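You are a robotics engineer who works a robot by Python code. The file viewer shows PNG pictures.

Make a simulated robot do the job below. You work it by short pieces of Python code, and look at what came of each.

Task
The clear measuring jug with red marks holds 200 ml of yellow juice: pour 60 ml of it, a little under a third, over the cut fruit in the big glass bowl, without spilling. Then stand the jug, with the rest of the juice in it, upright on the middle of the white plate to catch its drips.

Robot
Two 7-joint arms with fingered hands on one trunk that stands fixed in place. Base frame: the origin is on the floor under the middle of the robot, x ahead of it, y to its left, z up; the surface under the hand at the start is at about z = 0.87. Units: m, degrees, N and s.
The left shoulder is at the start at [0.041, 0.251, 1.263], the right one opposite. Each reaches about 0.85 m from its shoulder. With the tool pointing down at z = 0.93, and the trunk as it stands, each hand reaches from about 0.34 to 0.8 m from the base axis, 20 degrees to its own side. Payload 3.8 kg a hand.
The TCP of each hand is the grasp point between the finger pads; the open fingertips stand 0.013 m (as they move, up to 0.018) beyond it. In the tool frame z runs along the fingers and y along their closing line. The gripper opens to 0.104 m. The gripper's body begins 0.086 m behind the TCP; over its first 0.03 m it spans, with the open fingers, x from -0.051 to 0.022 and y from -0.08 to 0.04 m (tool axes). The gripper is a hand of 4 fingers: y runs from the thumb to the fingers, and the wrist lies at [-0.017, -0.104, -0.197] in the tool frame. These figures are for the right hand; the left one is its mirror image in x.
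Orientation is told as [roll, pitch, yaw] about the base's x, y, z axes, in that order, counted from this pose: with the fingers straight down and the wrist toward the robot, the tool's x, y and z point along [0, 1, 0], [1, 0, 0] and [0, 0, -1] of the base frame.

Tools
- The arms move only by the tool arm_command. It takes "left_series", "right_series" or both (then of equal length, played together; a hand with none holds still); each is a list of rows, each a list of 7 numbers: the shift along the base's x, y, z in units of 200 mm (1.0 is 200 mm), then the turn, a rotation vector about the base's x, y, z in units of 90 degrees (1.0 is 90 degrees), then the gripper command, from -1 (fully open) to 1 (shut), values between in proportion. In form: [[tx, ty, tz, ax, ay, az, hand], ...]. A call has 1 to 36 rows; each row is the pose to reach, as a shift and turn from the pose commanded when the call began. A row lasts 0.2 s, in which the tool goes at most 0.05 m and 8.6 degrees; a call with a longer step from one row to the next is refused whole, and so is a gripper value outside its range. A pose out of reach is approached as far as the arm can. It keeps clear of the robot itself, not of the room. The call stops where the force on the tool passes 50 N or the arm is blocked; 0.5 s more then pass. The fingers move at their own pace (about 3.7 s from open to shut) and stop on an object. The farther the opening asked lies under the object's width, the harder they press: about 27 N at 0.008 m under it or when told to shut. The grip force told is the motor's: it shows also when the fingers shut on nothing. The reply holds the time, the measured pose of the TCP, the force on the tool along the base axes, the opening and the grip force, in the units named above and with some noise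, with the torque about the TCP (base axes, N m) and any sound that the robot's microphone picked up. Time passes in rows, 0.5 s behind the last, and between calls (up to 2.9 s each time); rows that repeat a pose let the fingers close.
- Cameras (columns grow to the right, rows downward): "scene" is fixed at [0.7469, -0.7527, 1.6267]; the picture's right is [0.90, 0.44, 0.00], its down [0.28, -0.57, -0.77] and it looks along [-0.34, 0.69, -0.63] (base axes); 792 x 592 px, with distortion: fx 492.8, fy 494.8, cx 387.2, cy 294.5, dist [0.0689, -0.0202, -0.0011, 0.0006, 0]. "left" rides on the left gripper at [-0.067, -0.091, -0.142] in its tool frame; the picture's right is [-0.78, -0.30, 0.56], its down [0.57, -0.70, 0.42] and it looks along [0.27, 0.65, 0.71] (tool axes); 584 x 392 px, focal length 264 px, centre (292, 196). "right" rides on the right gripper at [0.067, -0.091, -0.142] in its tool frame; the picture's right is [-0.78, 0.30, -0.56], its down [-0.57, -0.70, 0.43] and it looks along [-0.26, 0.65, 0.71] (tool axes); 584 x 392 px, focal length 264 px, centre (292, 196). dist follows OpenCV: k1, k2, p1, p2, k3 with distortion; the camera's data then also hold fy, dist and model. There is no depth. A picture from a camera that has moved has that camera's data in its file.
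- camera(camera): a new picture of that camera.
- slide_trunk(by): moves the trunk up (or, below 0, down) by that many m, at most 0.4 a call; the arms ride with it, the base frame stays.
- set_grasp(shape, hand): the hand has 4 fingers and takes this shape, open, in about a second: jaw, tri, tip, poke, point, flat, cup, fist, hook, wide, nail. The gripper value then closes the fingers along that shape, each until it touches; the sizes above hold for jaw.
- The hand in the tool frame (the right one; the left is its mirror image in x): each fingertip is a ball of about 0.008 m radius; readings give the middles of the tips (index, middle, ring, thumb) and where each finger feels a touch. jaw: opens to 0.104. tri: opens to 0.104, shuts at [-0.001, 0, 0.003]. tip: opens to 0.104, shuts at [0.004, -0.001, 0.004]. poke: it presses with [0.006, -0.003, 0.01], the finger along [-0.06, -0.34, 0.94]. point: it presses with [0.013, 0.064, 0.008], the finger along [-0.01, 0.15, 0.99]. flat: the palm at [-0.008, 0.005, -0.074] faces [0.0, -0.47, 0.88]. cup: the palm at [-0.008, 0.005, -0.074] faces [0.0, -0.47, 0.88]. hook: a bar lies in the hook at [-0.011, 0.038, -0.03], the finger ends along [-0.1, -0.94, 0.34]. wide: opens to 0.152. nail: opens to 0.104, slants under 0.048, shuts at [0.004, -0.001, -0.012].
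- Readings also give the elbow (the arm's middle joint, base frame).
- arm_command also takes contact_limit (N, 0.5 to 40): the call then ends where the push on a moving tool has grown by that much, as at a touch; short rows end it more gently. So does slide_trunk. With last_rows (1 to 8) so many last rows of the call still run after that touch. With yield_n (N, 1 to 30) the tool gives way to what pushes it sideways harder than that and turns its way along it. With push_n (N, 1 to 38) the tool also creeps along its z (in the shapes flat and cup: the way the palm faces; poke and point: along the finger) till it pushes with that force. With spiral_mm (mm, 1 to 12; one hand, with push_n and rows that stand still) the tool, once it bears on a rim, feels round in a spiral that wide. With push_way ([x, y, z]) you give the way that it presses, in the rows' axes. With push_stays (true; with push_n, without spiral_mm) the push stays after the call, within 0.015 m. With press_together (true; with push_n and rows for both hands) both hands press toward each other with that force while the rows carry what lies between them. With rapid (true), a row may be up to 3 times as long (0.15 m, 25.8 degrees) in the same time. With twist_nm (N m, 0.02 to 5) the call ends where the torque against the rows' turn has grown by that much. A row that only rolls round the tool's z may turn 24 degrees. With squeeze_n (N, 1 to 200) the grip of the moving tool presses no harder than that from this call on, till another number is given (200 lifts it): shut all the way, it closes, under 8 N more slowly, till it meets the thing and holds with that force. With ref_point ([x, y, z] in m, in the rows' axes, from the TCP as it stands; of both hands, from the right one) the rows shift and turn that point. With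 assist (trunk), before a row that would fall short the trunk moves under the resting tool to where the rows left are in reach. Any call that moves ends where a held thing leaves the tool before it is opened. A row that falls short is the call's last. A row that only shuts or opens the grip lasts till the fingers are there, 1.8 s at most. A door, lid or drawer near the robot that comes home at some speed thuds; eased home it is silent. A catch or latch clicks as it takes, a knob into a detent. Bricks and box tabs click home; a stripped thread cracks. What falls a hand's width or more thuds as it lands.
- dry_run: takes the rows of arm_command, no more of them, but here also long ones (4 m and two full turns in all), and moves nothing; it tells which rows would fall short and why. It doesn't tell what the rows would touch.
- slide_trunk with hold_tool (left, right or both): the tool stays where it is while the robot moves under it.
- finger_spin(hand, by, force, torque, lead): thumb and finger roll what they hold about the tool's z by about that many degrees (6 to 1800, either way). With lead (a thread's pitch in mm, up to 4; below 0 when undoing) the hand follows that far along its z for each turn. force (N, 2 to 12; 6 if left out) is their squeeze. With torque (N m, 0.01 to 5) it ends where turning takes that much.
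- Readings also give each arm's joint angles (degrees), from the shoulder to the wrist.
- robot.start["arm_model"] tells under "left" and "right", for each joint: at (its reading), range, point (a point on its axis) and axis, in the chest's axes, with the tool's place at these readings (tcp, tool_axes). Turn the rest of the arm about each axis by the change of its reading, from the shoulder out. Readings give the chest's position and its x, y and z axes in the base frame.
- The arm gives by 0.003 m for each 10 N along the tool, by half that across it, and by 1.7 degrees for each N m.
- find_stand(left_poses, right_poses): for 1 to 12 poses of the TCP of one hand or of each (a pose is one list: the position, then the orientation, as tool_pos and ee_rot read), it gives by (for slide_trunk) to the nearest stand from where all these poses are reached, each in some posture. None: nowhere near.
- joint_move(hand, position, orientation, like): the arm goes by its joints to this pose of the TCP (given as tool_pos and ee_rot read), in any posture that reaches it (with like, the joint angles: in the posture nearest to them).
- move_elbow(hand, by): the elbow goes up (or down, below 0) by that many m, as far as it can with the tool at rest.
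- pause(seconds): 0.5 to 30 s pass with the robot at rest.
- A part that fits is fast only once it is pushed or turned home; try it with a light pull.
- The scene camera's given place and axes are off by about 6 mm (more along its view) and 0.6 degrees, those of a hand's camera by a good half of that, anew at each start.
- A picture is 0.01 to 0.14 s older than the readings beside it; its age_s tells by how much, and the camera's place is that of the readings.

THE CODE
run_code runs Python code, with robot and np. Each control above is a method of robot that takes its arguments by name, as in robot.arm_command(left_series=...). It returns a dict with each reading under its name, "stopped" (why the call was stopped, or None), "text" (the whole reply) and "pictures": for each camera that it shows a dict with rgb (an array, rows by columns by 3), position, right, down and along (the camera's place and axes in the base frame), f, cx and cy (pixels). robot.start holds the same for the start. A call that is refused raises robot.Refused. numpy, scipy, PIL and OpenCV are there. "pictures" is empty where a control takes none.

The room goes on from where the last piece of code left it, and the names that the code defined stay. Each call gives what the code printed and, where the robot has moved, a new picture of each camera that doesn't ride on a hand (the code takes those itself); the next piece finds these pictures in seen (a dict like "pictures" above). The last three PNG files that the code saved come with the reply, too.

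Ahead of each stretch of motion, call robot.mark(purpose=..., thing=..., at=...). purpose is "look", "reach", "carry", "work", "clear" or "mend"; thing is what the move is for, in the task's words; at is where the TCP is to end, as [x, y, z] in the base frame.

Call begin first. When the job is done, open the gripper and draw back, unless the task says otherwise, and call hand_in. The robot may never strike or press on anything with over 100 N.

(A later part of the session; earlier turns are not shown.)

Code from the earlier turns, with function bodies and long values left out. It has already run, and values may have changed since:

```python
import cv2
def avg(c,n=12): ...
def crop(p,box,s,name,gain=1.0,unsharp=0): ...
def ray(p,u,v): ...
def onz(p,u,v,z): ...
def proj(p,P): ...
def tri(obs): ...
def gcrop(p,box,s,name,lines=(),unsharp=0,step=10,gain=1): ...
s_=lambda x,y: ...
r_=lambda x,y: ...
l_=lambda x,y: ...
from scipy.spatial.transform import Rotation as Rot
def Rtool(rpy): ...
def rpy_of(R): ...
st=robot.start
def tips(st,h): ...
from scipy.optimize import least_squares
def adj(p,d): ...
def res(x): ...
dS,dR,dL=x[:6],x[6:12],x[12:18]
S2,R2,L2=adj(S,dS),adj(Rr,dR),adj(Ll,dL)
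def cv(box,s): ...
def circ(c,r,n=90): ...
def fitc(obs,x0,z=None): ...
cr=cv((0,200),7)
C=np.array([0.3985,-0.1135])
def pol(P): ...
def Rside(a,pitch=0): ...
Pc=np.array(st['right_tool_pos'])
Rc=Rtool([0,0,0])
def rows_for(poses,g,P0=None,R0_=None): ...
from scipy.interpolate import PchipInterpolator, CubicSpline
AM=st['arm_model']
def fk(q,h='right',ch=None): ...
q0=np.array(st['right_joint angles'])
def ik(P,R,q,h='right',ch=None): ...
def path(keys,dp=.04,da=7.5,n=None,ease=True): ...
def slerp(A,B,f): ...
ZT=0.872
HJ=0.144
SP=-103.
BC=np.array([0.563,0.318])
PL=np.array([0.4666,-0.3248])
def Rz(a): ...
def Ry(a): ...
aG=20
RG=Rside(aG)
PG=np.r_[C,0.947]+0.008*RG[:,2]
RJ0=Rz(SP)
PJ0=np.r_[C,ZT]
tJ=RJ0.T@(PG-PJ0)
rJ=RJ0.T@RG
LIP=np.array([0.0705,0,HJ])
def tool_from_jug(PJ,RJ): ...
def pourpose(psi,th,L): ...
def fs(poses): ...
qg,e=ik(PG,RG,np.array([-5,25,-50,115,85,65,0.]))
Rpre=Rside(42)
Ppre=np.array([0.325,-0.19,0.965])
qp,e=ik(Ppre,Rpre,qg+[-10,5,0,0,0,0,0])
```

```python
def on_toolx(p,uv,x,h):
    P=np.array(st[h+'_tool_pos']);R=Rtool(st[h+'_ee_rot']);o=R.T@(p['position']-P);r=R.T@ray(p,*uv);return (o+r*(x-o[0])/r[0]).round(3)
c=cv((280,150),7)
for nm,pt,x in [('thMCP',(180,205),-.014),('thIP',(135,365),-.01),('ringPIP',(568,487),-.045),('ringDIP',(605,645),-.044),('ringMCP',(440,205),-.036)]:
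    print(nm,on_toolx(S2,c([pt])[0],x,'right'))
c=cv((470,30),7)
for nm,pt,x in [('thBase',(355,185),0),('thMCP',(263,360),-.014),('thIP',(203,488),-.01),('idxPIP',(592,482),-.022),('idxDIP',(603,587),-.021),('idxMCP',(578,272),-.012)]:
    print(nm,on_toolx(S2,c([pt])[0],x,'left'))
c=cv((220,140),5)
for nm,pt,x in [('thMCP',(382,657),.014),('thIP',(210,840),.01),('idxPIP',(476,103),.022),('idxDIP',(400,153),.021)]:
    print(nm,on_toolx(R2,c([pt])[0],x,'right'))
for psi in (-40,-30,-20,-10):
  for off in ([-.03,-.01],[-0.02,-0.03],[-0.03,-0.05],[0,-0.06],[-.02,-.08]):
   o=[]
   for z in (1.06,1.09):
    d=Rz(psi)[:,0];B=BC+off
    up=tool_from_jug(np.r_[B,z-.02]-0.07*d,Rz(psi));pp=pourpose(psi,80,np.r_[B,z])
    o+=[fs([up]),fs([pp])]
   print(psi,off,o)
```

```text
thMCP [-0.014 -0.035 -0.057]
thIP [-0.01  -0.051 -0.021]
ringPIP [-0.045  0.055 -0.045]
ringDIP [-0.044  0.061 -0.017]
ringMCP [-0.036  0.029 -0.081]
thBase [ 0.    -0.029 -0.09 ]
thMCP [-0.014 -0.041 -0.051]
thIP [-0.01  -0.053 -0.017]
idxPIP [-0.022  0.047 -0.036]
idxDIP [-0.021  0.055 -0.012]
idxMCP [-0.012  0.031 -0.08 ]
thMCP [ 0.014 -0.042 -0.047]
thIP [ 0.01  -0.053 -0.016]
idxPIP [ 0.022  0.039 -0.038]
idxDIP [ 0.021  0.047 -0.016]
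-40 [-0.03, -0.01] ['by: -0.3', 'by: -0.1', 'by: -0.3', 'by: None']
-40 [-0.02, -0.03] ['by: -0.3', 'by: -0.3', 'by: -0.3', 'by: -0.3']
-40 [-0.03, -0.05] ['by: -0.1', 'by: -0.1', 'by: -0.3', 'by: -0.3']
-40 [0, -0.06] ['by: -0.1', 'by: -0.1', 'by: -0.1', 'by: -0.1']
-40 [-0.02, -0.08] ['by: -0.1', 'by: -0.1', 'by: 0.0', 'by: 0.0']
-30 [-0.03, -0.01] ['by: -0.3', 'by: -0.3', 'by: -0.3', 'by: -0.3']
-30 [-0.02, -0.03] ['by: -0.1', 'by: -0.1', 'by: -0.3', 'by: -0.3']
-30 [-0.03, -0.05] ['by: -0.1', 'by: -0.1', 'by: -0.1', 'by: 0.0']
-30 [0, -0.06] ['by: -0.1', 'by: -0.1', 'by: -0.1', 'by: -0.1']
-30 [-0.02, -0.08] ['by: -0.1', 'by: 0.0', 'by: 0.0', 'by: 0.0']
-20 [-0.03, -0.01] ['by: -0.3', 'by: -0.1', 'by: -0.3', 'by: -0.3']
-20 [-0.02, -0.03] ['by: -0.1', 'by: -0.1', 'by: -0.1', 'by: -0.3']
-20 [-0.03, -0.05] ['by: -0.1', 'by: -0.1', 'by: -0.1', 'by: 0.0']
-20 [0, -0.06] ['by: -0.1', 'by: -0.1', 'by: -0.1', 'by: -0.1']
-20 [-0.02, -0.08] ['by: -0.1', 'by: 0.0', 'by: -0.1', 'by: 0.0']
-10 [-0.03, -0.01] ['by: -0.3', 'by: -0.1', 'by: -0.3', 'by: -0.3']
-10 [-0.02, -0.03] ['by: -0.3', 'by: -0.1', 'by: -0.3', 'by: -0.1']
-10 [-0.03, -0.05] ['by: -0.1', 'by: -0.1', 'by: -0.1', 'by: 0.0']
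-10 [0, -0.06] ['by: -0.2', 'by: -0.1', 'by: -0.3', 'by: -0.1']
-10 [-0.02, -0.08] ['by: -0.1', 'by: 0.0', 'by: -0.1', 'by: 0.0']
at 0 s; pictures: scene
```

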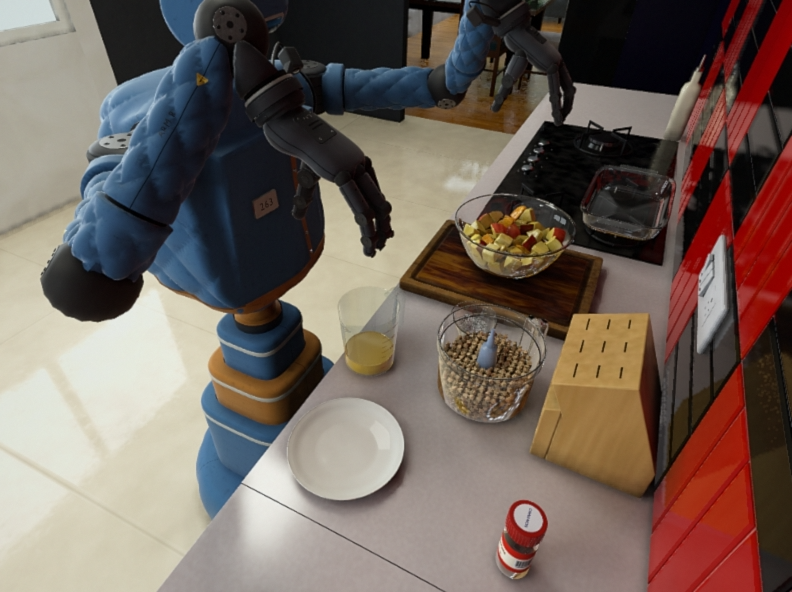

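```python
for a in (10,15,20,25,30,35):
    R=Rside(a);print(a,[fs([(np.r_[C,z]-b*R[:,2],R)]) for b,z in((0.015,.947),(0.05,.947),(0.015,.98),(0.015,1.01))])
HP=np.array([[0,-.085,-.013],[0,-.055,-.055],[-.035,.085,-.016],[.012,.085,-.013],[-.035,.065,-.05],[.012,.06,-.045],[-.035,.03,-.08],[.012,.03,-.08],[-.04,-.02,-.1],[0,-.03,-.09]])
def clear(P,R):
    X=P+HP@R.T;d=np.linalg.norm(X[:,:2]-C,axis=1)-.06;dz=X[:,2]-1.017
    return np.where(dz>0,np.hypot(np.maximum(d,0),dz),d).min()-.011
aG=22;RG=Rside(aG);PG=np.r_[C,0.947]-0.015*RG[:,2]
Rpre=Rside(36);Ppre=np.r_[C,0.96]-0.085*Rpre[:,2]+[0,-.005,0]
qp,e=ik(Ppre,Rpre,np.array([-21,45,-47,125,91,57,18.]));print(Ppre,qp.round(),e)
cands={}
for nm,ex in [('lin',[1]*7),('a',[1,1,1,1,1,1.5,1]),('b',[1,1,1,2,1,1.6,1]),('c',[1.2,1,1,2,1,1.8,1]),('d',[1,1,1,3,1,2,1])]:
    ex=np.array(ex);K=[]
    for f in np.linspace(0,1,9)[1:-1]:
        q=q0+(qp-q0)*(1-(1-f)**ex);P,R,_=fk(q);K.append((P,Rot.from_matrix(R).as_matrix()))
    ps=path([(Pc,Rc)]+K+[(Ppre,Rpre)]);ps2=ps+path([(Ppre,Rpre),(PG,RG)]);cands[nm]=ps
    print(nm,len(ps),round(min(clear(*p) for p in ps),3),[k[0].round(2).tolist() for k in K])
    print(robot.dry_run(right_series=rows_for(ps2[:36],-1))['text'].split('\n')[0])
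```

```text
10 ['by: 0.0', 'by: 0.0', 'by: 0.0', 'by: 0.1']
15 ['by: 0.0', 'by: 0.0', 'by: 0.0', 'by: 0.1']
20 ['by: 0.0', 'by: 0.0', 'by: 0.0', 'by: 0.1']
25 ['by: 0.0', 'by: 0.0', 'by: 0.0', 'by: 0.0']
30 ['by: 0.0', 'by: 0.0', 'by: 0.0', 'by: 0.0']
35 ['by: 0.0', 'by: 0.0', 'by: 0.0', 'by: 0.0']
[ 0.32973356 -0.16846175  0.96      ] [-21.  41. -48. 127.  90.  59.  10.] 0.0020978644496207947
lin 24 -0.027 [[0.49, -0.21, 1.23], [0.49, -0.14, 1.16], [0.47, -0.08, 1.12], [0.44, -0.04, 1.09], [0.42, -0.03, 1.07], [0.41, -0.05, 1.05], [0.38, -0.1, 1.01]]
every row is in reach
a 25 -0.004 [[0.5, -0.19, 1.25], [0.51, -0.1, 1.22], [0.49, -0.06, 1.2], [0.48, -0.05, 1.18], [0.46, -0.08, 1.15], [0.44, -0.12, 1.09], [0.4, -0.15, 1.03]]
every row is in reach
b 26 0.008 [[0.5, -0.18, 1.26], [0.49, -0.09, 1.23], [0.47, -0.04, 1.22], [0.46, -0.05, 1.21], [0.45, -0.08, 1.18], [0.43, -0.12, 1.12], [0.39, -0.15, 1.04]]
every row is in reach
c 25 0.009 [[0.5, -0.17, 1.25], [0.49, -0.08, 1.22], [0.47, -0.05, 1.2], [0.46, -0.06, 1.18], [0.44, -0.1, 1.14], [0.42, -0.13, 1.08], [0.37, -0.16, 1.02]]
every row is in reach
d 28 0.01 [[0.5, -0.15, 1.28], [0.48, -0.07, 1.28], [0.46, -0.04, 1.28], [0.45, -0.07, 1.27], [0.45, -0.11, 1.22], [0.43, -0.14, 1.14], [0.39, -0.17, 1.05]]
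every row is in reach
at 0 s; pictures: scene
```

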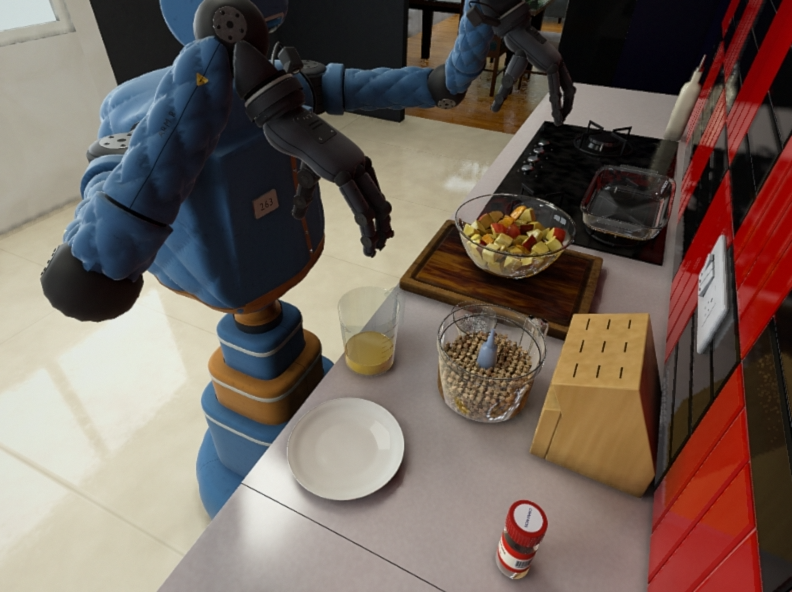

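```python
Rpre=Rside(36);Ppre=np.r_[C,0.965]-0.092*Rpre[:,2]+[0,-.005,0]
ex=np.array([1.2,1,1,2,1,1.8,1])
Rk=[Rot.from_matrix(fk(q0+(qp-q0)*(1-(1-f)**ex))[1]).as_matrix() for f in (.25,.5,.75)]
print([rpy_of(r).round() for r in Rk])
opts={'A':[([.48,-.19,1.22],Rk[0]),([.44,-.16,1.15],Rk[1]),([.365,-.175,1.06],Rk[2])],
'B':[([.50,-.22,1.21],Rk[0]),([.45,-.19,1.13],Rk[1]),([.36,-.185,1.05],Rk[2])],
'C':[([.50,-.22,1.21],slerp(Rc,Rk[1],.6)),([.45,-.19,1.13],Rk[1]),([.36,-.185,1.05],Rk[2])],
'D':[([.49,-.14,1.21],Rk[0]),([.44,-.13,1.14],Rk[1]),([.365,-.17,1.06],Rk[2])],
}
for nm,K in opts.items():
    ps=path([(Pc,Rc)]+[(np.array(p),r) for p,r in K]+[(Ppre,Rpre)]);ps2=ps+path([(Ppre,Rpre),(PG,RG)]);cands[nm]=ps
    print(nm,len(ps),round(min(clear(*p) for p in ps),3))
    print(robot.dry_run(right_series=rows_for(ps2[:36],-1))['text'].split('\n')[0])
```

```text
[array([ 40., -27.,  25.]), array([ 91., -35.,  -9.]), array([106., -14., -41.])]
A 25 0.035
right hand would fall short: row 26, 27, 28, 29, 30 (row 26: the arm would meet the robot's body; short by 0.009 m and 2.0 degrees; another posture of the arm reaches the last pose; with assist the robot looks for a place from which the rows are in reach)
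B 25 0.03
right hand would fall short: row 25, 26, 27, 28, 29, 30 (row 25: the arm would meet the robot's body; short by 0.007 m and 2.0 degrees; another posture of the arm reaches the last pose; with assist the robot looks for a place from which the rows are in reach)
C 23 0.029
right hand would fall short: row 24, 25, 26, 27, 28 (row 24: the arm would meet the robot's body; short by 0.007 m and 1.0 degrees; another posture of the arm reaches the last pose; with assist the robot looks for a place from which the rows are in reach)
D 25 0.032
right hand would fall short: row 26, 27, 28, 29, 30 (row 26: the arm would meet the robot's body; short by 0.007 m and 1.0 degrees; another posture of the arm reaches the last pose; with assist the robot looks for a place from which the rows are in reach)
at 0 s; pictures: scene
```

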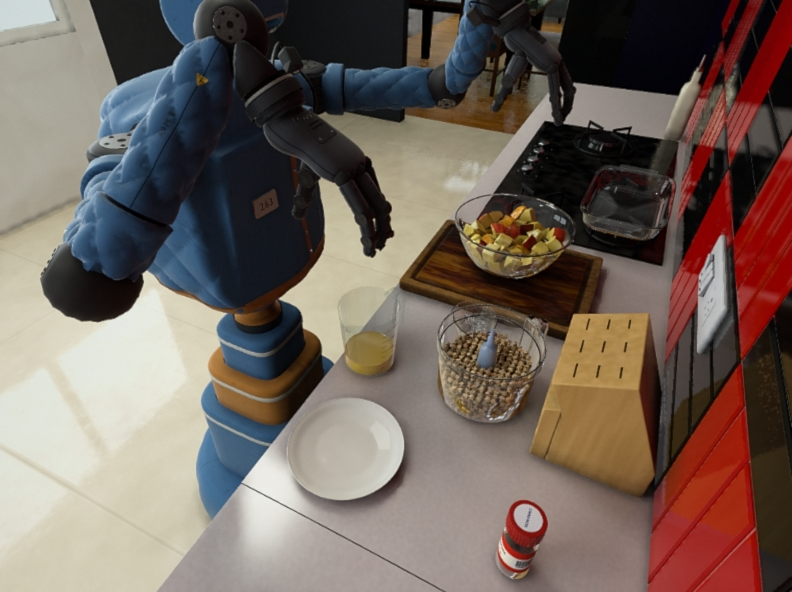

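```python
def setgrasp(aG,back=0.018,z=0.947):
    global RG,PG,tJ,rJ
    RG=Rside(aG);PG=np.r_[C,z]-back*RG[:,2];tJ=RJ0.T@(PG-PJ0);rJ=RJ0.T@RG
def J(x,y,z,psi,th=0): return tool_from_jug(np.array([x,y,z]),Rz(psi)@Ry(th))
Rpre=Rside(43);Ppre=np.r_[C,0.96]-0.09*Rpre[:,2]
K=[(np.array([.49,-.23,1.21]),slerp(Rc,Rk[1],.6)),(np.array([.45,-.19,1.13]),Rk[1]),(np.array([.365,-.185,1.05]),slerp(Rk[1],Rpre,.65))]
appr=[(Pc,Rc)]+K+[(Ppre,Rpre)]
print(min(clear(*p) for p in path(appr)))
for aG in (20,25,30):
  setgrasp(aG)
  for psi,off in ((-25,[-.03,-.03]),(-25,[-.035,-.045]),(-40,[-.03,-.03])):
    L=np.r_[BC+off,1.08];d=Rz(psi)[:,0]
    ch=path(appr,n=12,ease=False)+path([(Ppre,Rpre),(np.r_[C,.949]-.04*Rside(34)[:,2],Rside(34)),(PG,RG)],n=4,ease=False)
    ch+=path([(PG,RG),J(*(C+[.005,0]),.89,-100),J(.43,-.09,.97,-78),J(.46,.03,1.05,-55),J(*(L[:2]-.07*d[:2]+[0,-.02]),1.05,psi)],n=12,ease=False)
    ch+=path([ch[-1],pourpose(psi,45,L+[0,0,.06]),pourpose(psi,85,L)],n=6,ease=False)
    print(aG,psi,off,robot.dry_run(right_series=rows_for(ch,-1))['text'].split('\n')[0])
```

```text
0.03675976986474311
20 -25 [-0.03, -0.03] right hand would fall short: row 13, 14, 15, 16, 17, 18, 19 (row 13: the arm would meet the robot's body; short by 0.005 m and 1.0 degrees; another posture of the arm reaches the last pose; with assist the robot looks for a place from which the rows are in reach)
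20 -25 [-0.035, -0.045] right hand would fall short: row 13, 14, 15, 16, 17, 18, 19 (row 13: the arm would meet the robot's body; short by 0.005 m and 1.0 degrees; another posture of the arm reaches the last pose; with assist the robot looks for a place from which the rows are in reach)
20 -40 [-0.03, -0.03] right hand would fall short: row 13, 14, 15, 16, 17, 18, 19 (row 13: the arm would meet the robot's body; short by 0.005 m and 1.0 degrees; another posture of the arm reaches the last pose; with assist the robot looks for a place from which the rows are in reach)
25 -25 [-0.03, -0.03] right hand would fall short: row 14, 15, 16, 17, 18 (row 14: the arm would meet the robot's body; short by 0.023 m and 4.0 degrees; another posture of the arm reaches the last pose; with assist the robot looks for a place from which the rows are in reach)
25 -25 [-0.035, -0.045] right hand would fall short: row 14, 15, 16, 17, 18 (row 14: the arm would meet the robot's body; short by 0.023 m and 4.0 degrees; another posture of the arm reaches the last pose; with assist the robot looks for a place from which the rows are in reach)
25 -40 [-0.03, -0.03] right hand would fall short: row 14, 15, 16, 17, 18 (row 14: the arm would meet the robot's body; short by 0.023 m and 4.0 degrees; another posture of the arm reaches the last pose; with assist the robot looks for a place from which the rows are in reach)
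30 -25 [-0.03, -0.03] right hand would fall short: row 14, 15, 16, 17 (row 14: the arm would meet the robot's body; short by 0.013 m and 2.0 degrees; another posture of the arm reaches the last pose; with assist the robot looks for a place from which the rows are in reach)
30 -25 [-0.035, -0.045] right hand would fall short: row 14, 15, 16, 17, 18 (row 14: the arm would meet the robot's body; short by 0.013 m and 2.0 degrees; another posture of the arm reaches the last pose; with assist the robot looks for a place from which the rows are in reach)
30 -40 [-0.03, -0.03] right hand would fall short: row 14, 15, 16, 17 (row 14: the arm would meet the robot's body; short by 0.013 m and 2.0 degrees; another posture of the arm reaches the last pose; with assist the robot looks for a place from which the rows are in reach)
at 0 s; pictures: scene
```

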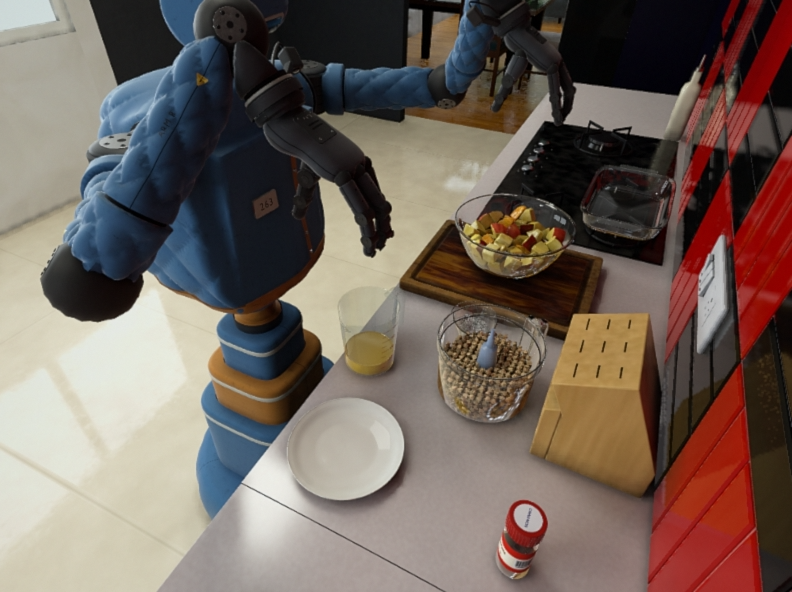

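```python
def chain_after(Ppre,Rpre,psi=-25,off=(-.03,-.03)):
    L=np.r_[BC+off,1.08];d=Rz(psi)[:,0]
    ch=path([(Ppre,Rpre),(PG,RG)],n=3,ease=False)
    ch+=path([(PG,RG),J(*(C+[.005,0]),.89,-100),J(.43,-.09,.97,-78),J(.46,.03,1.05,-55),J(*(L[:2]-.07*d[:2]+[0,-.02]),1.05,psi)],n=7,ease=False)
    ch+=path([ch[-1],pourpose(psi,45,L+[0,0,.06]),pourpose(psi,85,L)],n=2,ease=False)
    return ch
setgrasp(22)
Rpre=Rside(38);Ppre=np.r_[C,0.958]-0.088*Rpre[:,2]
for nm,ex in [('lin',[1]*7),('a',[1,1,1,1,1,1.5,1]),('c',[1.2,1,1,2,1,1.8,1])]:
  ex=np.array(ex)
  for sh in (0,1,2):
    K=[]
    for i,f in enumerate(np.linspace(0,1,9)[1:-1]):
        q=q0+(qp-q0)*(1-(1-f)**ex);P,R,_=fk(q)
        P=P+[[0,0,0],[0,0,0],[0,0,0],[0,0,0],[-.015,-.01,0],[-.035,-.02,0],[-.03,-.012,0]][i]+sh*np.array([0,-.02,0])*[.6,1,1,1,.7,.3,0][i]
        K.append((P,Rot.from_matrix(R).as_matrix()))
    ps=path([(Pc,Rc)]+K+[(Ppre,Rpre)],n=24);cands[nm,sh]=ps
    print(nm,sh,round(min(clear(*p) for p in ps),3),robot.dry_run(right_series=rows_for(ps+chain_after(Ppre,Rpre),-1))['text'].split('\n')[0][:200])
```

```text
lin 0 -0.02 every row is in reach
lin 1 -0.019 right hand would fall short: row 24, 25, 26, 27, 28 (row 24: the arm would meet the robot's body; short by 0.008 m and 2.0 degrees; another posture of the arm reaches the last pose; with assist the ro
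lin 2 -0.017 right hand would fall short: row 25, 26, 27, 28 (row 25: the arm would meet the robot's body; short by 0.023 m and 5.0 degrees; another posture of the arm reaches the last pose; with assist the robot 
a 0 0.02 every row is in reach
a 1 0.02 right hand would fall short: row 21, 25, 26, 27, 28, 29 (row 21: the arm would meet the robot's body; short by 0.01 m and 2.0 degrees; another posture of the arm reaches the last pose; with assist the
a 2 0.02 right hand would fall short: row 25, 26, 27, 28 (row 25: the arm would meet the robot's body; short by 0.018 m and 4.0 degrees; another posture of the arm reaches the last pose; with assist the robot 
c 0 0.035 every row is in reach
c 1 0.036 every row is in reach
c 2 0.036 right hand would fall short: row 25, 26, 27, 28, 29 (row 25: the arm would meet the robot's body; short by 0.02 m and 4.0 degrees; another posture of the arm reaches the last pose; with assist the rob
at 0 s; pictures: scene
```

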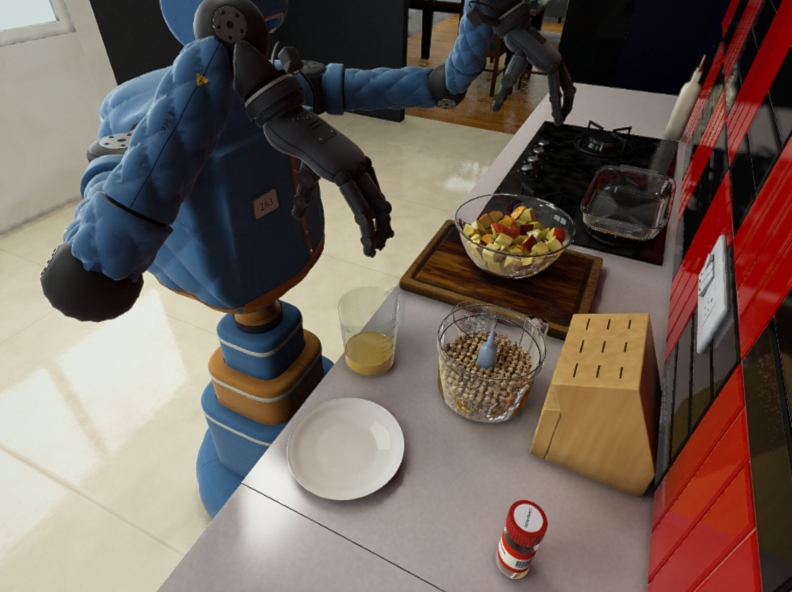

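```python
ex=np.array([1.2,1,1,2,1,1.8,1]);K=[]
for i,f in enumerate(np.linspace(0,1,9)[1:-1]):
    q=q0+(qp-q0)*(1-(1-f)**ex);P,R,_=fk(q)
    K.append((P+[[0,0,0],[0,0,0],[0,0,0],[0,0,0],[-.015,-.01,0],[-.035,-.02,0],[-.03,-.012,0]][i],Rot.from_matrix(R).as_matrix()))
ps=path([(Pc,Rc)]+K+[(Ppre,Rpre)],da=8)
print(len(ps))
dr=robot.dry_run(right_series=rows_for((ps+chain_after(Ppre,Rpre))[:36],-1))['text'];print(dr)
def go(ps,g,**kw):
    global Pc,Rc,last
    r=robot.arm_command(right_series=rows_for(ps,g),**kw);last=r
    if r['stopped'] is None: Pc,Rc=np.array(ps[-1][0]),ps[-1][1]
    else: Pc,Rc=np.array(r['right_tool_pos']),Rtool(r['right_ee_rot'])
    show(r);print('cmd',Pc.round(4),rpy_of(Rc).round(1));return r
def show(r): print('\n'.join(l for l in r['text'].split('\n') if not l.startswith(('left_','chest axes','trunk tr'))))
Rt0=Rtool(st['right_ee_rot'])
def hand(n=4):
    p=avg('right',n);R=Rtool(last['right_ee_rot'])@Rt0.T
    return adj(p,np.r_[R@dR[:3],R@dR[3:]])
def avg(c,n=12):
    L=[]
    for i in range(n):
        p=robot.camera(camera=c)["pictures"][c]; L.append(p['rgb'].astype(float))
    p=dict(p); p['f32']=np.mean(L,0); p['rgb']=p['f32'].round().astype(np.uint8);return p
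if dr.startswith('every'):
    robot.mark(purpose="reach",thing="measuring jug",at=[float(v) for v in PG])
    show(robot.set_grasp(shape='wide',hand='right'))
    r=go(ps,-1)
    H1=hand();gcrop(H1,(0,0,584,392),2,'c1.png',[(circ([*C,1.016],.059),(255,0,0)),(circ([*C,.901],.05),(0,255,0)),(circ([*C,.872],.052),(0,0,255))],step=20)
```

```text
24
every row is in reach
right fingertips at the last pose, as now bent (base frame): [[0.487, 0.333, 1.09], [0.467, 0.344, 1.087], [0.444, 0.35, 1.084], [0.439, 0.278, 1.185]]
time: 0.9
right_tool_pos: [0.4589, -0.2949, 1.3082]
right_ee_rot: [0.0, 0.2, 0.0]
right_contact_force: [-0.4, -0.1, -0.2]
right_ft_torque: [0.02, -0.03, 0.02]
right_width: 0.15
right_finger_force: 0.1
right_shape: wide
right_fingertips: [[0.0143, 0.0826, -0.0137], [-0.0114, 0.0817, -0.0118], [-0.0368, 0.0797, -0.0138], [0.0002, -0.0827, -0.0131]]
right_joint angles: [93.3, 51.3, -39.9, 111.7, 75.0, -115.4, 47.0]
right_elbow: [0.2574, -0.493, 1.2864]
chest position: [0.026, -0.0004, 1.2627]
time: 7.3
right_tool_pos: [0.327, -0.1667, 0.9585]
right_ee_rot: [89.8, 0.1, -52.0]
right_contact_force: [0.3, -0.4, -0.2]
right_ft_torque: [0.02, 0.02, -0.01]
right_width: 0.1519
right_finger_force: 0.0
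right_shape: wide
right_fingertips: [[0.0155, 0.0837, -0.0146], [-0.0115, 0.0838, -0.0129], [-0.0367, 0.0835, -0.0177], [-0.0001, -0.0836, -0.0145]]
right_joint angles: [-40.1, 17.3, -20.6, 127.4, 71.2, 27.1, 18.5]
right_elbow: [-0.1532, -0.336, 1.0162]
right joints allow a turn about the tool's z of: [10.0, -220.0]
chest position: [0.0239, 0.0007, 1.2642]
cmd [ 0.3292 -0.1677  0.958 ] [ 90.  -0. -52.]
at 7 s; pictures: scene, c1.png
```

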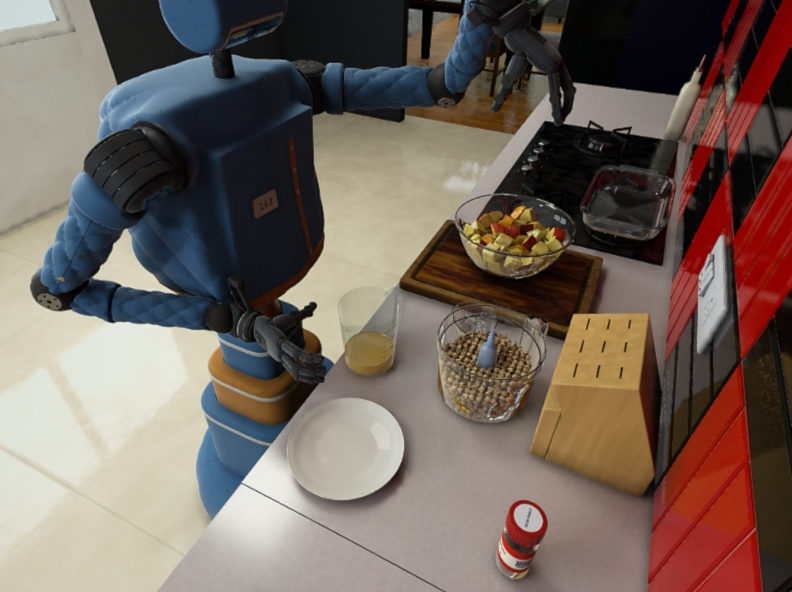

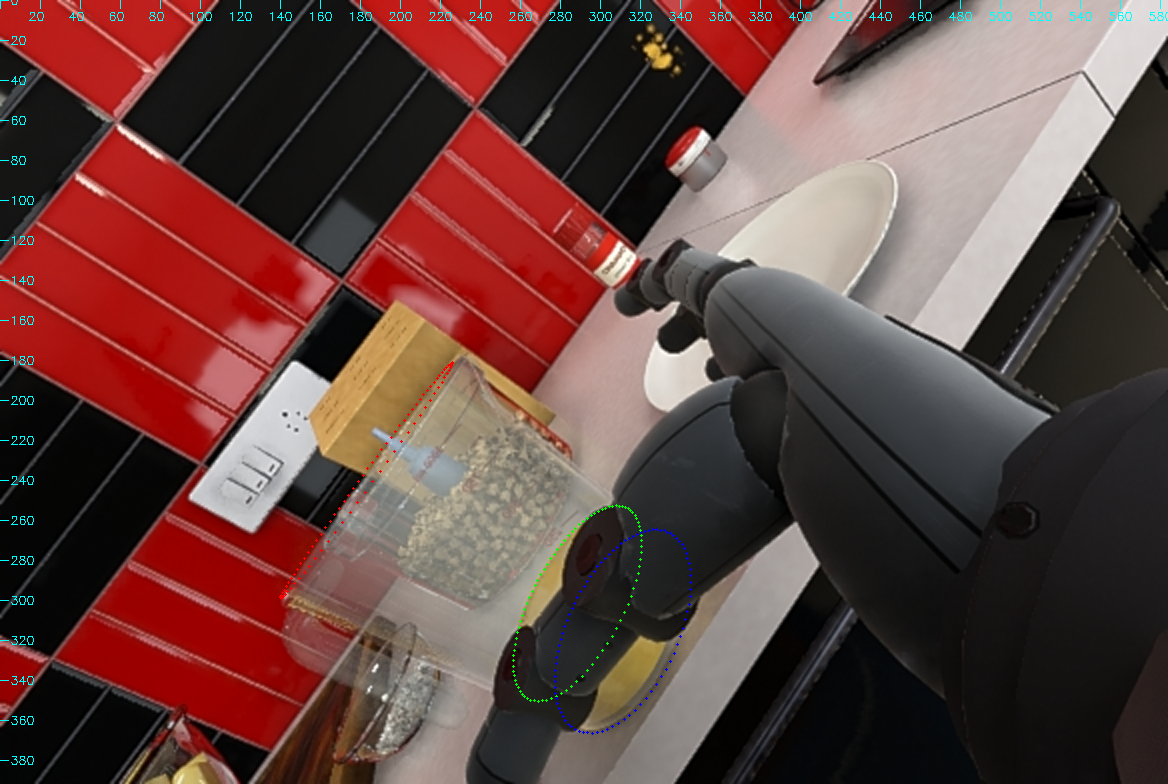

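```python
def virt(p,target,f,W,H,up=(0,0,1)):
    al=np.array(target)-p['position'];al/=np.linalg.norm(al);ri=np.cross(al,up);ri/=np.linalg.norm(ri);dn=np.cross(al,ri)
    q=dict(position=p['position'],right=ri,down=dn,along=al,f=f,cx=W/2,cy=H/2)
    u,v=np.meshgrid(np.arange(W),np.arange(H));X=p['position']+al+((u.ravel()-W/2)/f)[:,None]*ri+((v.ravel()-H/2)/f)[:,None]*dn
    m=proj(p,X).astype(np.float32).reshape(H,W,2)
    q['f32']=cv2.remap(p['f32'].astype(np.float32),m[...,0],m[...,1],cv2.INTER_CUBIC);q['rgb']=q['f32'].clip(0,255).astype(np.uint8);return q
H1=hand(10)
V=virt(H1,[*C,.95],1000,1000,850)
gcrop(V,(0,0,1000,850),1,'c1.png',step=50,gain=1.2)
gcrop(V,(0,0,1000,850),1,'c2.png',[(circ([*C,1.016],.059),(0,255,255)),(circ([*C,.901],.05),(0,255,0)),(circ([*C,.872],.052),(0,0,255)),(PJ0+RJ0@LIP,(255,255,255))],step=50,gain=1.2)
```

```text
at 7 s; pictures: c1.png, c2.png
```

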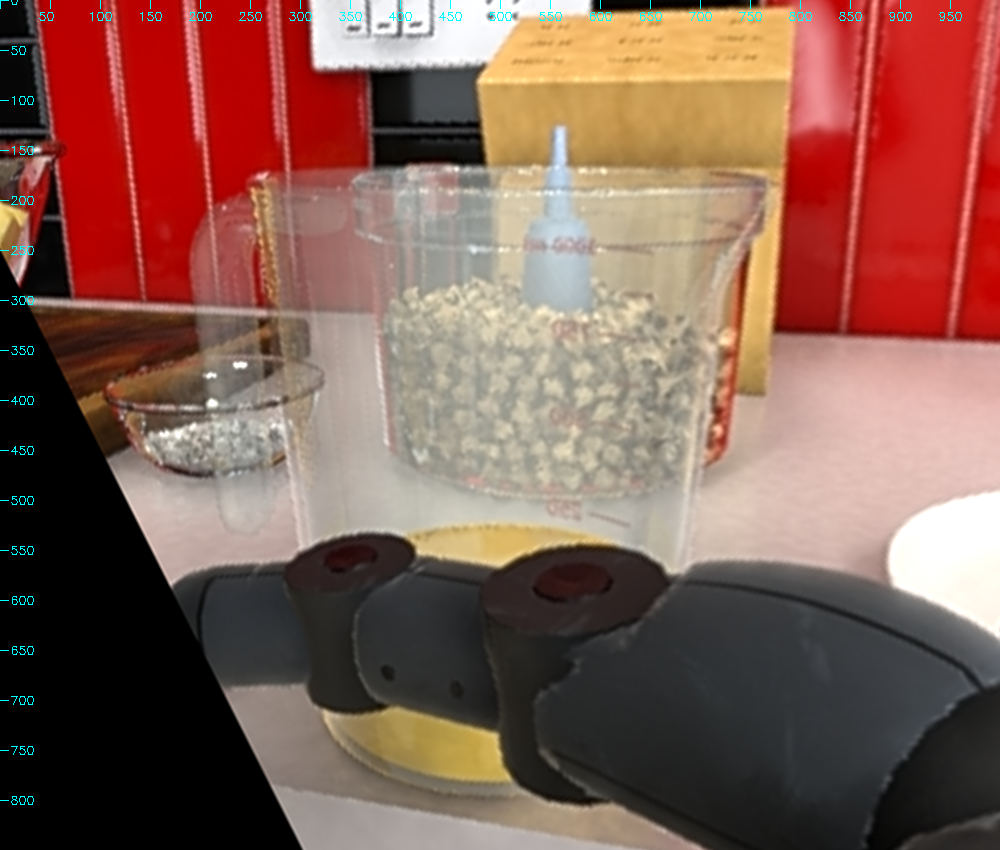

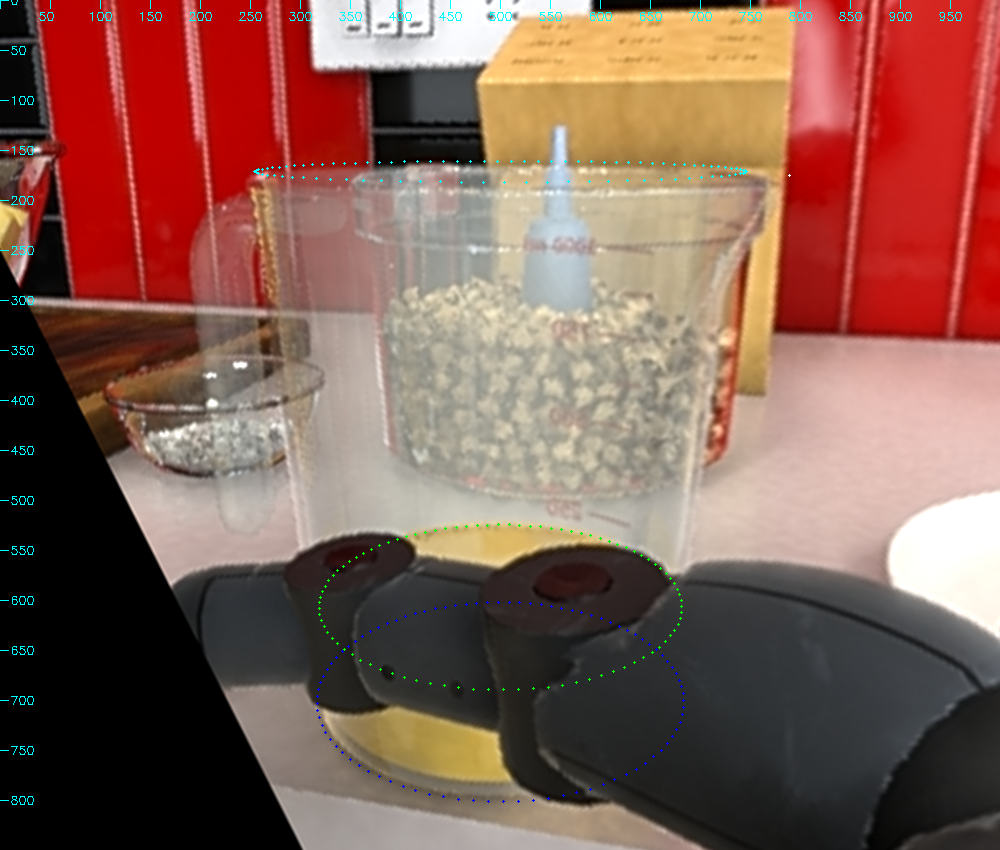

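```python
def tang(p,u,v,c):
    r=ray(p,u,v);o=p['position'];t=(c-o[:2])@r[:2]/(r[:2]@r[:2]);X=o+t*r;return np.linalg.norm(X[:2]-c).round(4),X[2].round(4)
for uv in [(251,178),(262,280),(286,450),(297,540),(322,715),(719,335),(701,480),(691,560),(735,270),(767,180)]: print(uv,tang(V,*uv,C))
def oncone(p,u,v,far=True):
    r=ray(p,u,v);o=p['position'];t=np.linspace(0.1,.5,4000);X=o+t[:,None]*r
    ins=np.linalg.norm(X[:,:2]-C,axis=1)<.051+(X[:,2]-.872)*.008/.144;return X[ins][-1 if far else 0]
for uv in [(650,253),(632,431),(630,526),(500,525)]: print(uv,pol(oncone(V,*uv)),oncone(V,*uv)[2])
for uv in [(480,781),(480,794)]: print(uv,oncone(V,*uv,False)[2])
print('spout',tri([(V,766,180),(R2,*cr([(420,825)])[0])]))
print('tip',tri([(V,560,127),(R2,*r_(389,414)),(L2,*l_(923,467)),(S2,*s_(254,398))]))
print('kbase',tri([(V,769,393),(R2,*r_(585,520)),(S2,*s_(398,889))]))
for aG in (15,20,25):
    setgrasp(aG,0.016)
    print(aG,robot.dry_run(right_series=rows_for(chain_after(Pc,Rc),-1))['text'].split('\n')[0][:200])
```

```text
(251, 178) (np.float64(0.0598), np.float64(1.0145))
(262, 280) (np.float64(0.0589), np.float64(0.9906))
(286, 450) (np.float64(0.0559), np.float64(0.947))
(297, 540) (np.float64(0.0546), np.float64(0.922))
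(322, 715) (np.float64(0.0507), np.float64(0.8685))
(719, 335) (np.float64(0.0553), np.float64(0.9768))
(701, 480) (np.float64(0.0531), np.float64(0.9385))
(691, 560) (np.float64(0.0518), np.float64(0.9158))
(735, 270) (np.float64(0.0581), np.float64(0.9929))
(767, 180) (np.float64(0.0639), np.float64(1.0141))
(650, 253) (np.float64(0.0575), np.float64(-33.9), np.float64(0.991)) 0.9907715404755015
(632, 431) (np.float64(0.0546), np.float64(-32.3), np.float64(0.937)) 0.9370183121531384
(630, 526) (np.float64(0.0529), np.float64(-34.6), np.float64(0.907)) 0.9069999436681171
(500, 525) (np.float64(0.0525), np.float64(15.2), np.float64(0.9)) 0.8997721186831141
(480, 781) 0.8769292078999377
(480, 794) 0.8731586324002143
spout (array([ 0.3811, -0.1795,  1.0148]), [array([10. ,  1.2]), array([-1.8, -0.8])])
tip (array([ 0.6333, -0.0799,  1.0262]), [array([ 2.1, -1.7]), array([-0.1,  0.7]), array([-0.7,  0.7]), array([ 0.6, -0.2])])
kbase (array([ 0.7513, -0.1838,  0.8736]), [array([-0.1, -0.5]), array([-0.1,  0.6]), array([ 0.7, -0.2])])
15 every row is in reach
20 every row is in reach
25 every row is in reach
at 7 s; pictures: scene
```

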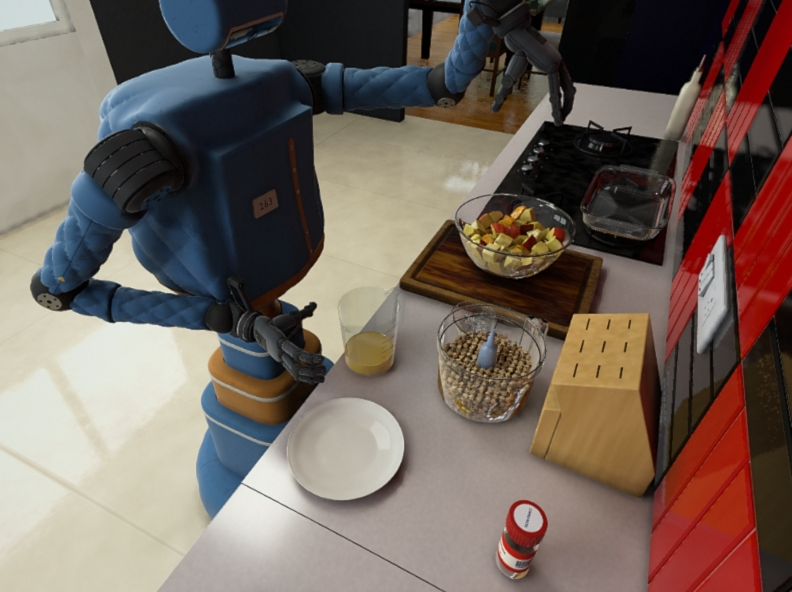

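```python
C=np.array([0.398,-0.1123]);HJ=0.1425;LIP=np.array([0.0665,0,HJ]);PJ0=np.r_[C,ZT]
setgrasp(20,0.011,0.948)
ps=path([(Pc,Rc),(PG+[.001,-.0005,0],RG)],dp=.016,da=4)
print(len(ps),[round(clear(*p),3) for p in ps])
robot.mark(purpose="reach",thing="measuring jug",at=[float(v) for v in PG])
r=go(ps,-1)
H2=hand(6);Sx=adj(avg('scene',6),dS)
JC=lambda:[(circ([*C,1.0145],.0585),(0,255,255)),(circ([*C,.901],.05),(0,255,0)),(circ([*C,.872],.0505),(0,0,255))]
gcrop(H2,(0,0,584,392),2,'c1.png',JC(),step=20)
gcrop(Sx,(270,250,420,400),6,'c2.png',gain=1.3)
```

```text
7 [np.float64(0.056), np.float64(0.046), np.float64(0.034), np.float64(0.024), np.float64(0.018), np.float64(0.016), np.float64(0.011)]
time: 9.2
right_tool_pos: [0.3853, -0.1151, 0.949]
right_ee_rot: [90.1, 0.0, -70.0]
right_contact_force: [0.0, -0.2, -0.5]
right_ft_torque: [0.02, 0.01, 0.0]
right_width: 0.1519
right_finger_force: 0.1
right_shape: wide
right_fingertips: [[0.0155, 0.0837, -0.0146], [-0.0115, 0.0838, -0.0129], [-0.0367, 0.0835, -0.0177], [-0.0001, -0.0836, -0.0145]]
right_joint angles: [-23.7, 3.1, -34.6, 113.9, 76.9, 49.7, 0.5]
right_elbow: [-0.0828, -0.252, 0.9642]
right joints allow a turn about the tool's z of: [0.0, -300.0]
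chest position: [0.0255, 0.0006, 1.2628]
cmd [ 0.3887 -0.1166  0.948 ] [ 90.  -0. -70.]
at 9 s; pictures: scene, c1.png, c2.png
```

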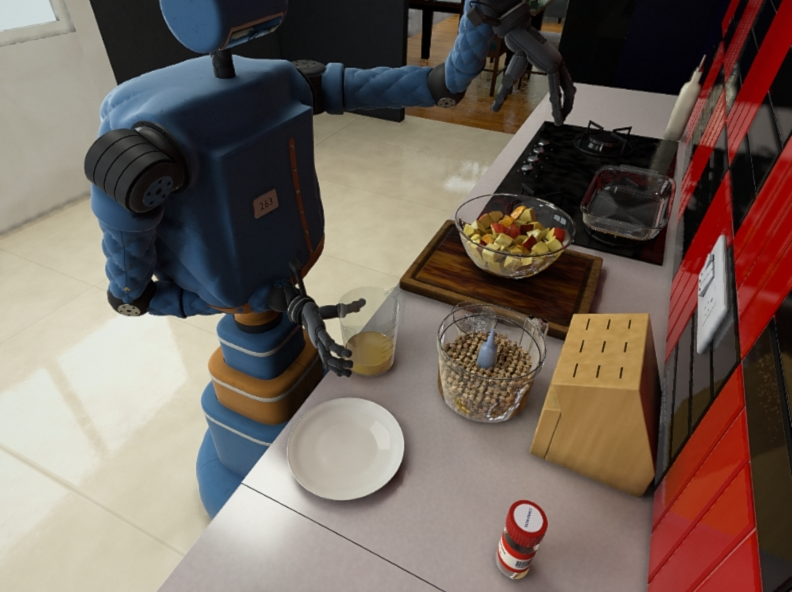

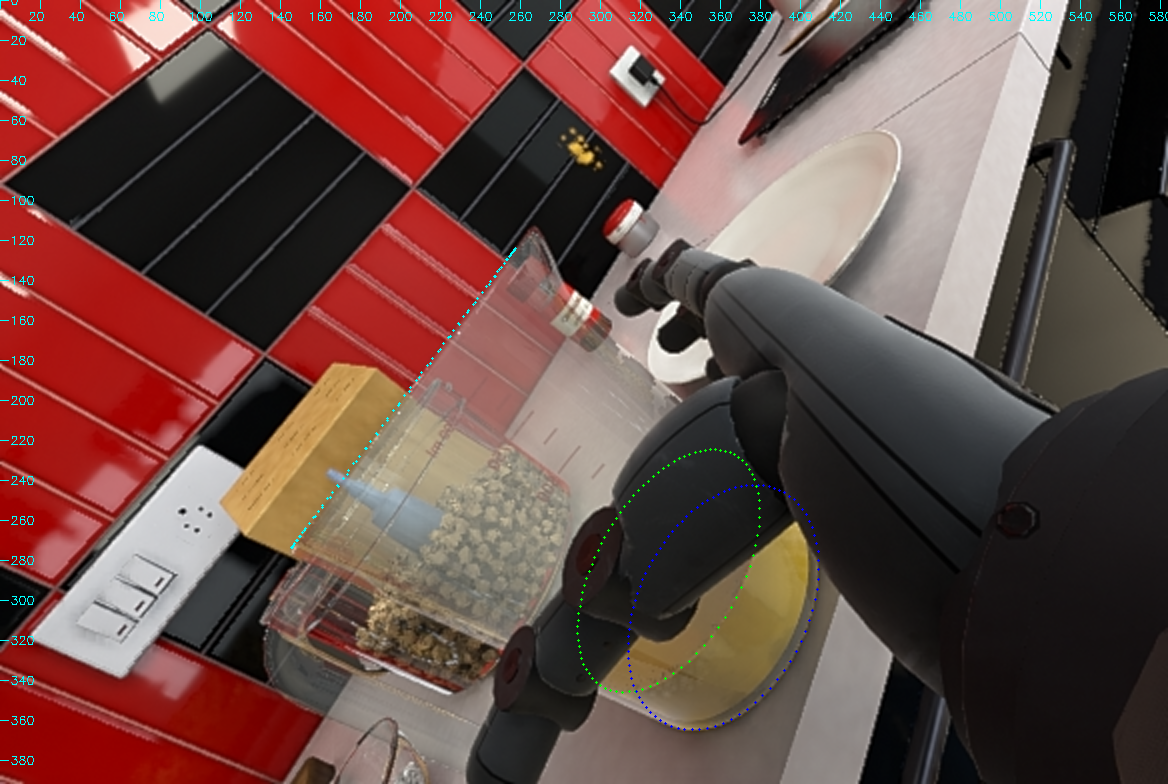

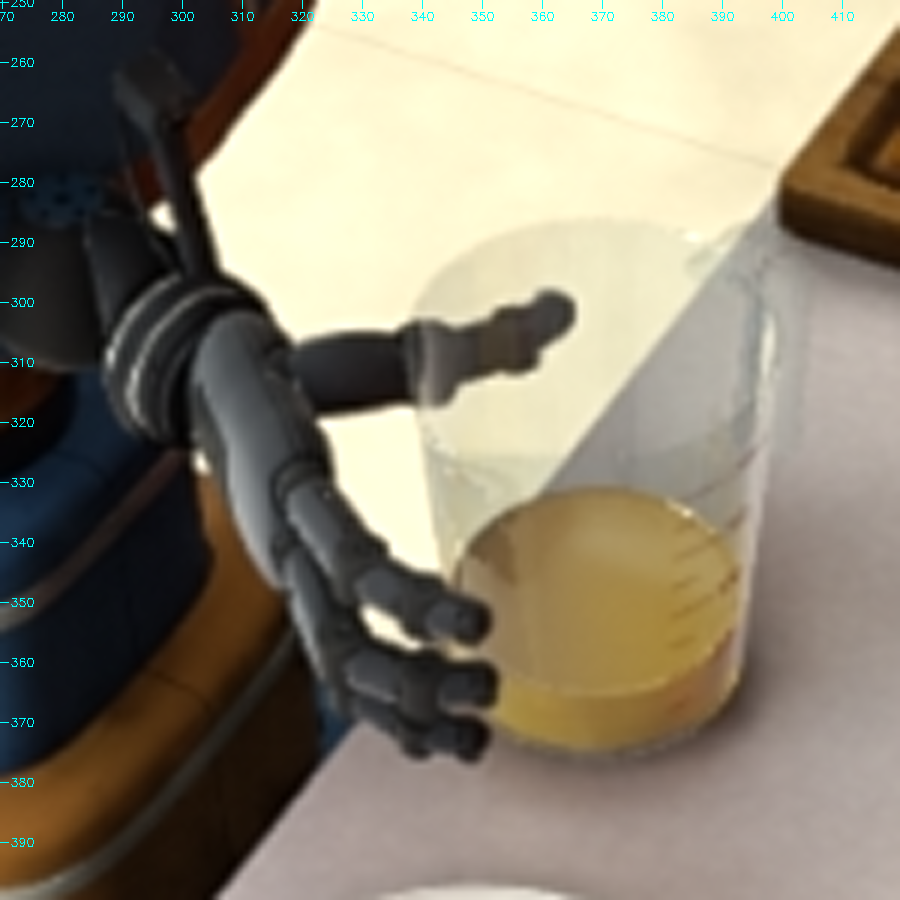

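```python
r=go([(Pc,Rc)]*3,1,squeeze_n=18)
H3=hand(6);Sx=adj(avg('scene',6),dS)
gcrop(H3,(0,0,584,392),2,'c1.png',JC(),step=20)
gcrop(Sx,(270,250,420,400),6,'c2.png',JC(),gain=1.2)
```

```text
time: 12.3
right_tool_pos: [0.3855, -0.1167, 0.9498]
right_ee_rot: [90.2, -0.1, -70.0]
right_contact_force: [-0.6, -1.4, 0.6]
right_mean force: [-0.07, -0.19, 0.1]
right_ft_torque: [0.05, -0.12, -0.04]
right_width: 0.1042
right_finger_force: 16.0
right_shape: wide
right_fingertips: [[0.013, 0.0633, 0.0004], [-0.0107, 0.0579, 0.0039], [-0.0342, 0.0565, 0.0007], [0.0001, -0.0614, 0.001]]
right_touch: [[0.0145, 0.0516, -0.0171], [-0.0112, 0.052, 0.0042], [-0.0344, 0.0493, 0.0017], [-0.0003, -0.054, 0.0003]]
right_joint angles: [-23.7, 3.2, -34.6, 114.0, 76.8, 49.7, 0.7]
right_elbow: [-0.082, -0.2534, 0.9659]
right joints allow a turn about the tool's z of: [0.0, -300.0]
chest position: [0.0254, 0.0003, 1.2628]
cmd [ 0.3887 -0.1166  0.948 ] [ 90.  -0. -70.]
at 12 s; pictures: scene, c1.png, c2.png
```

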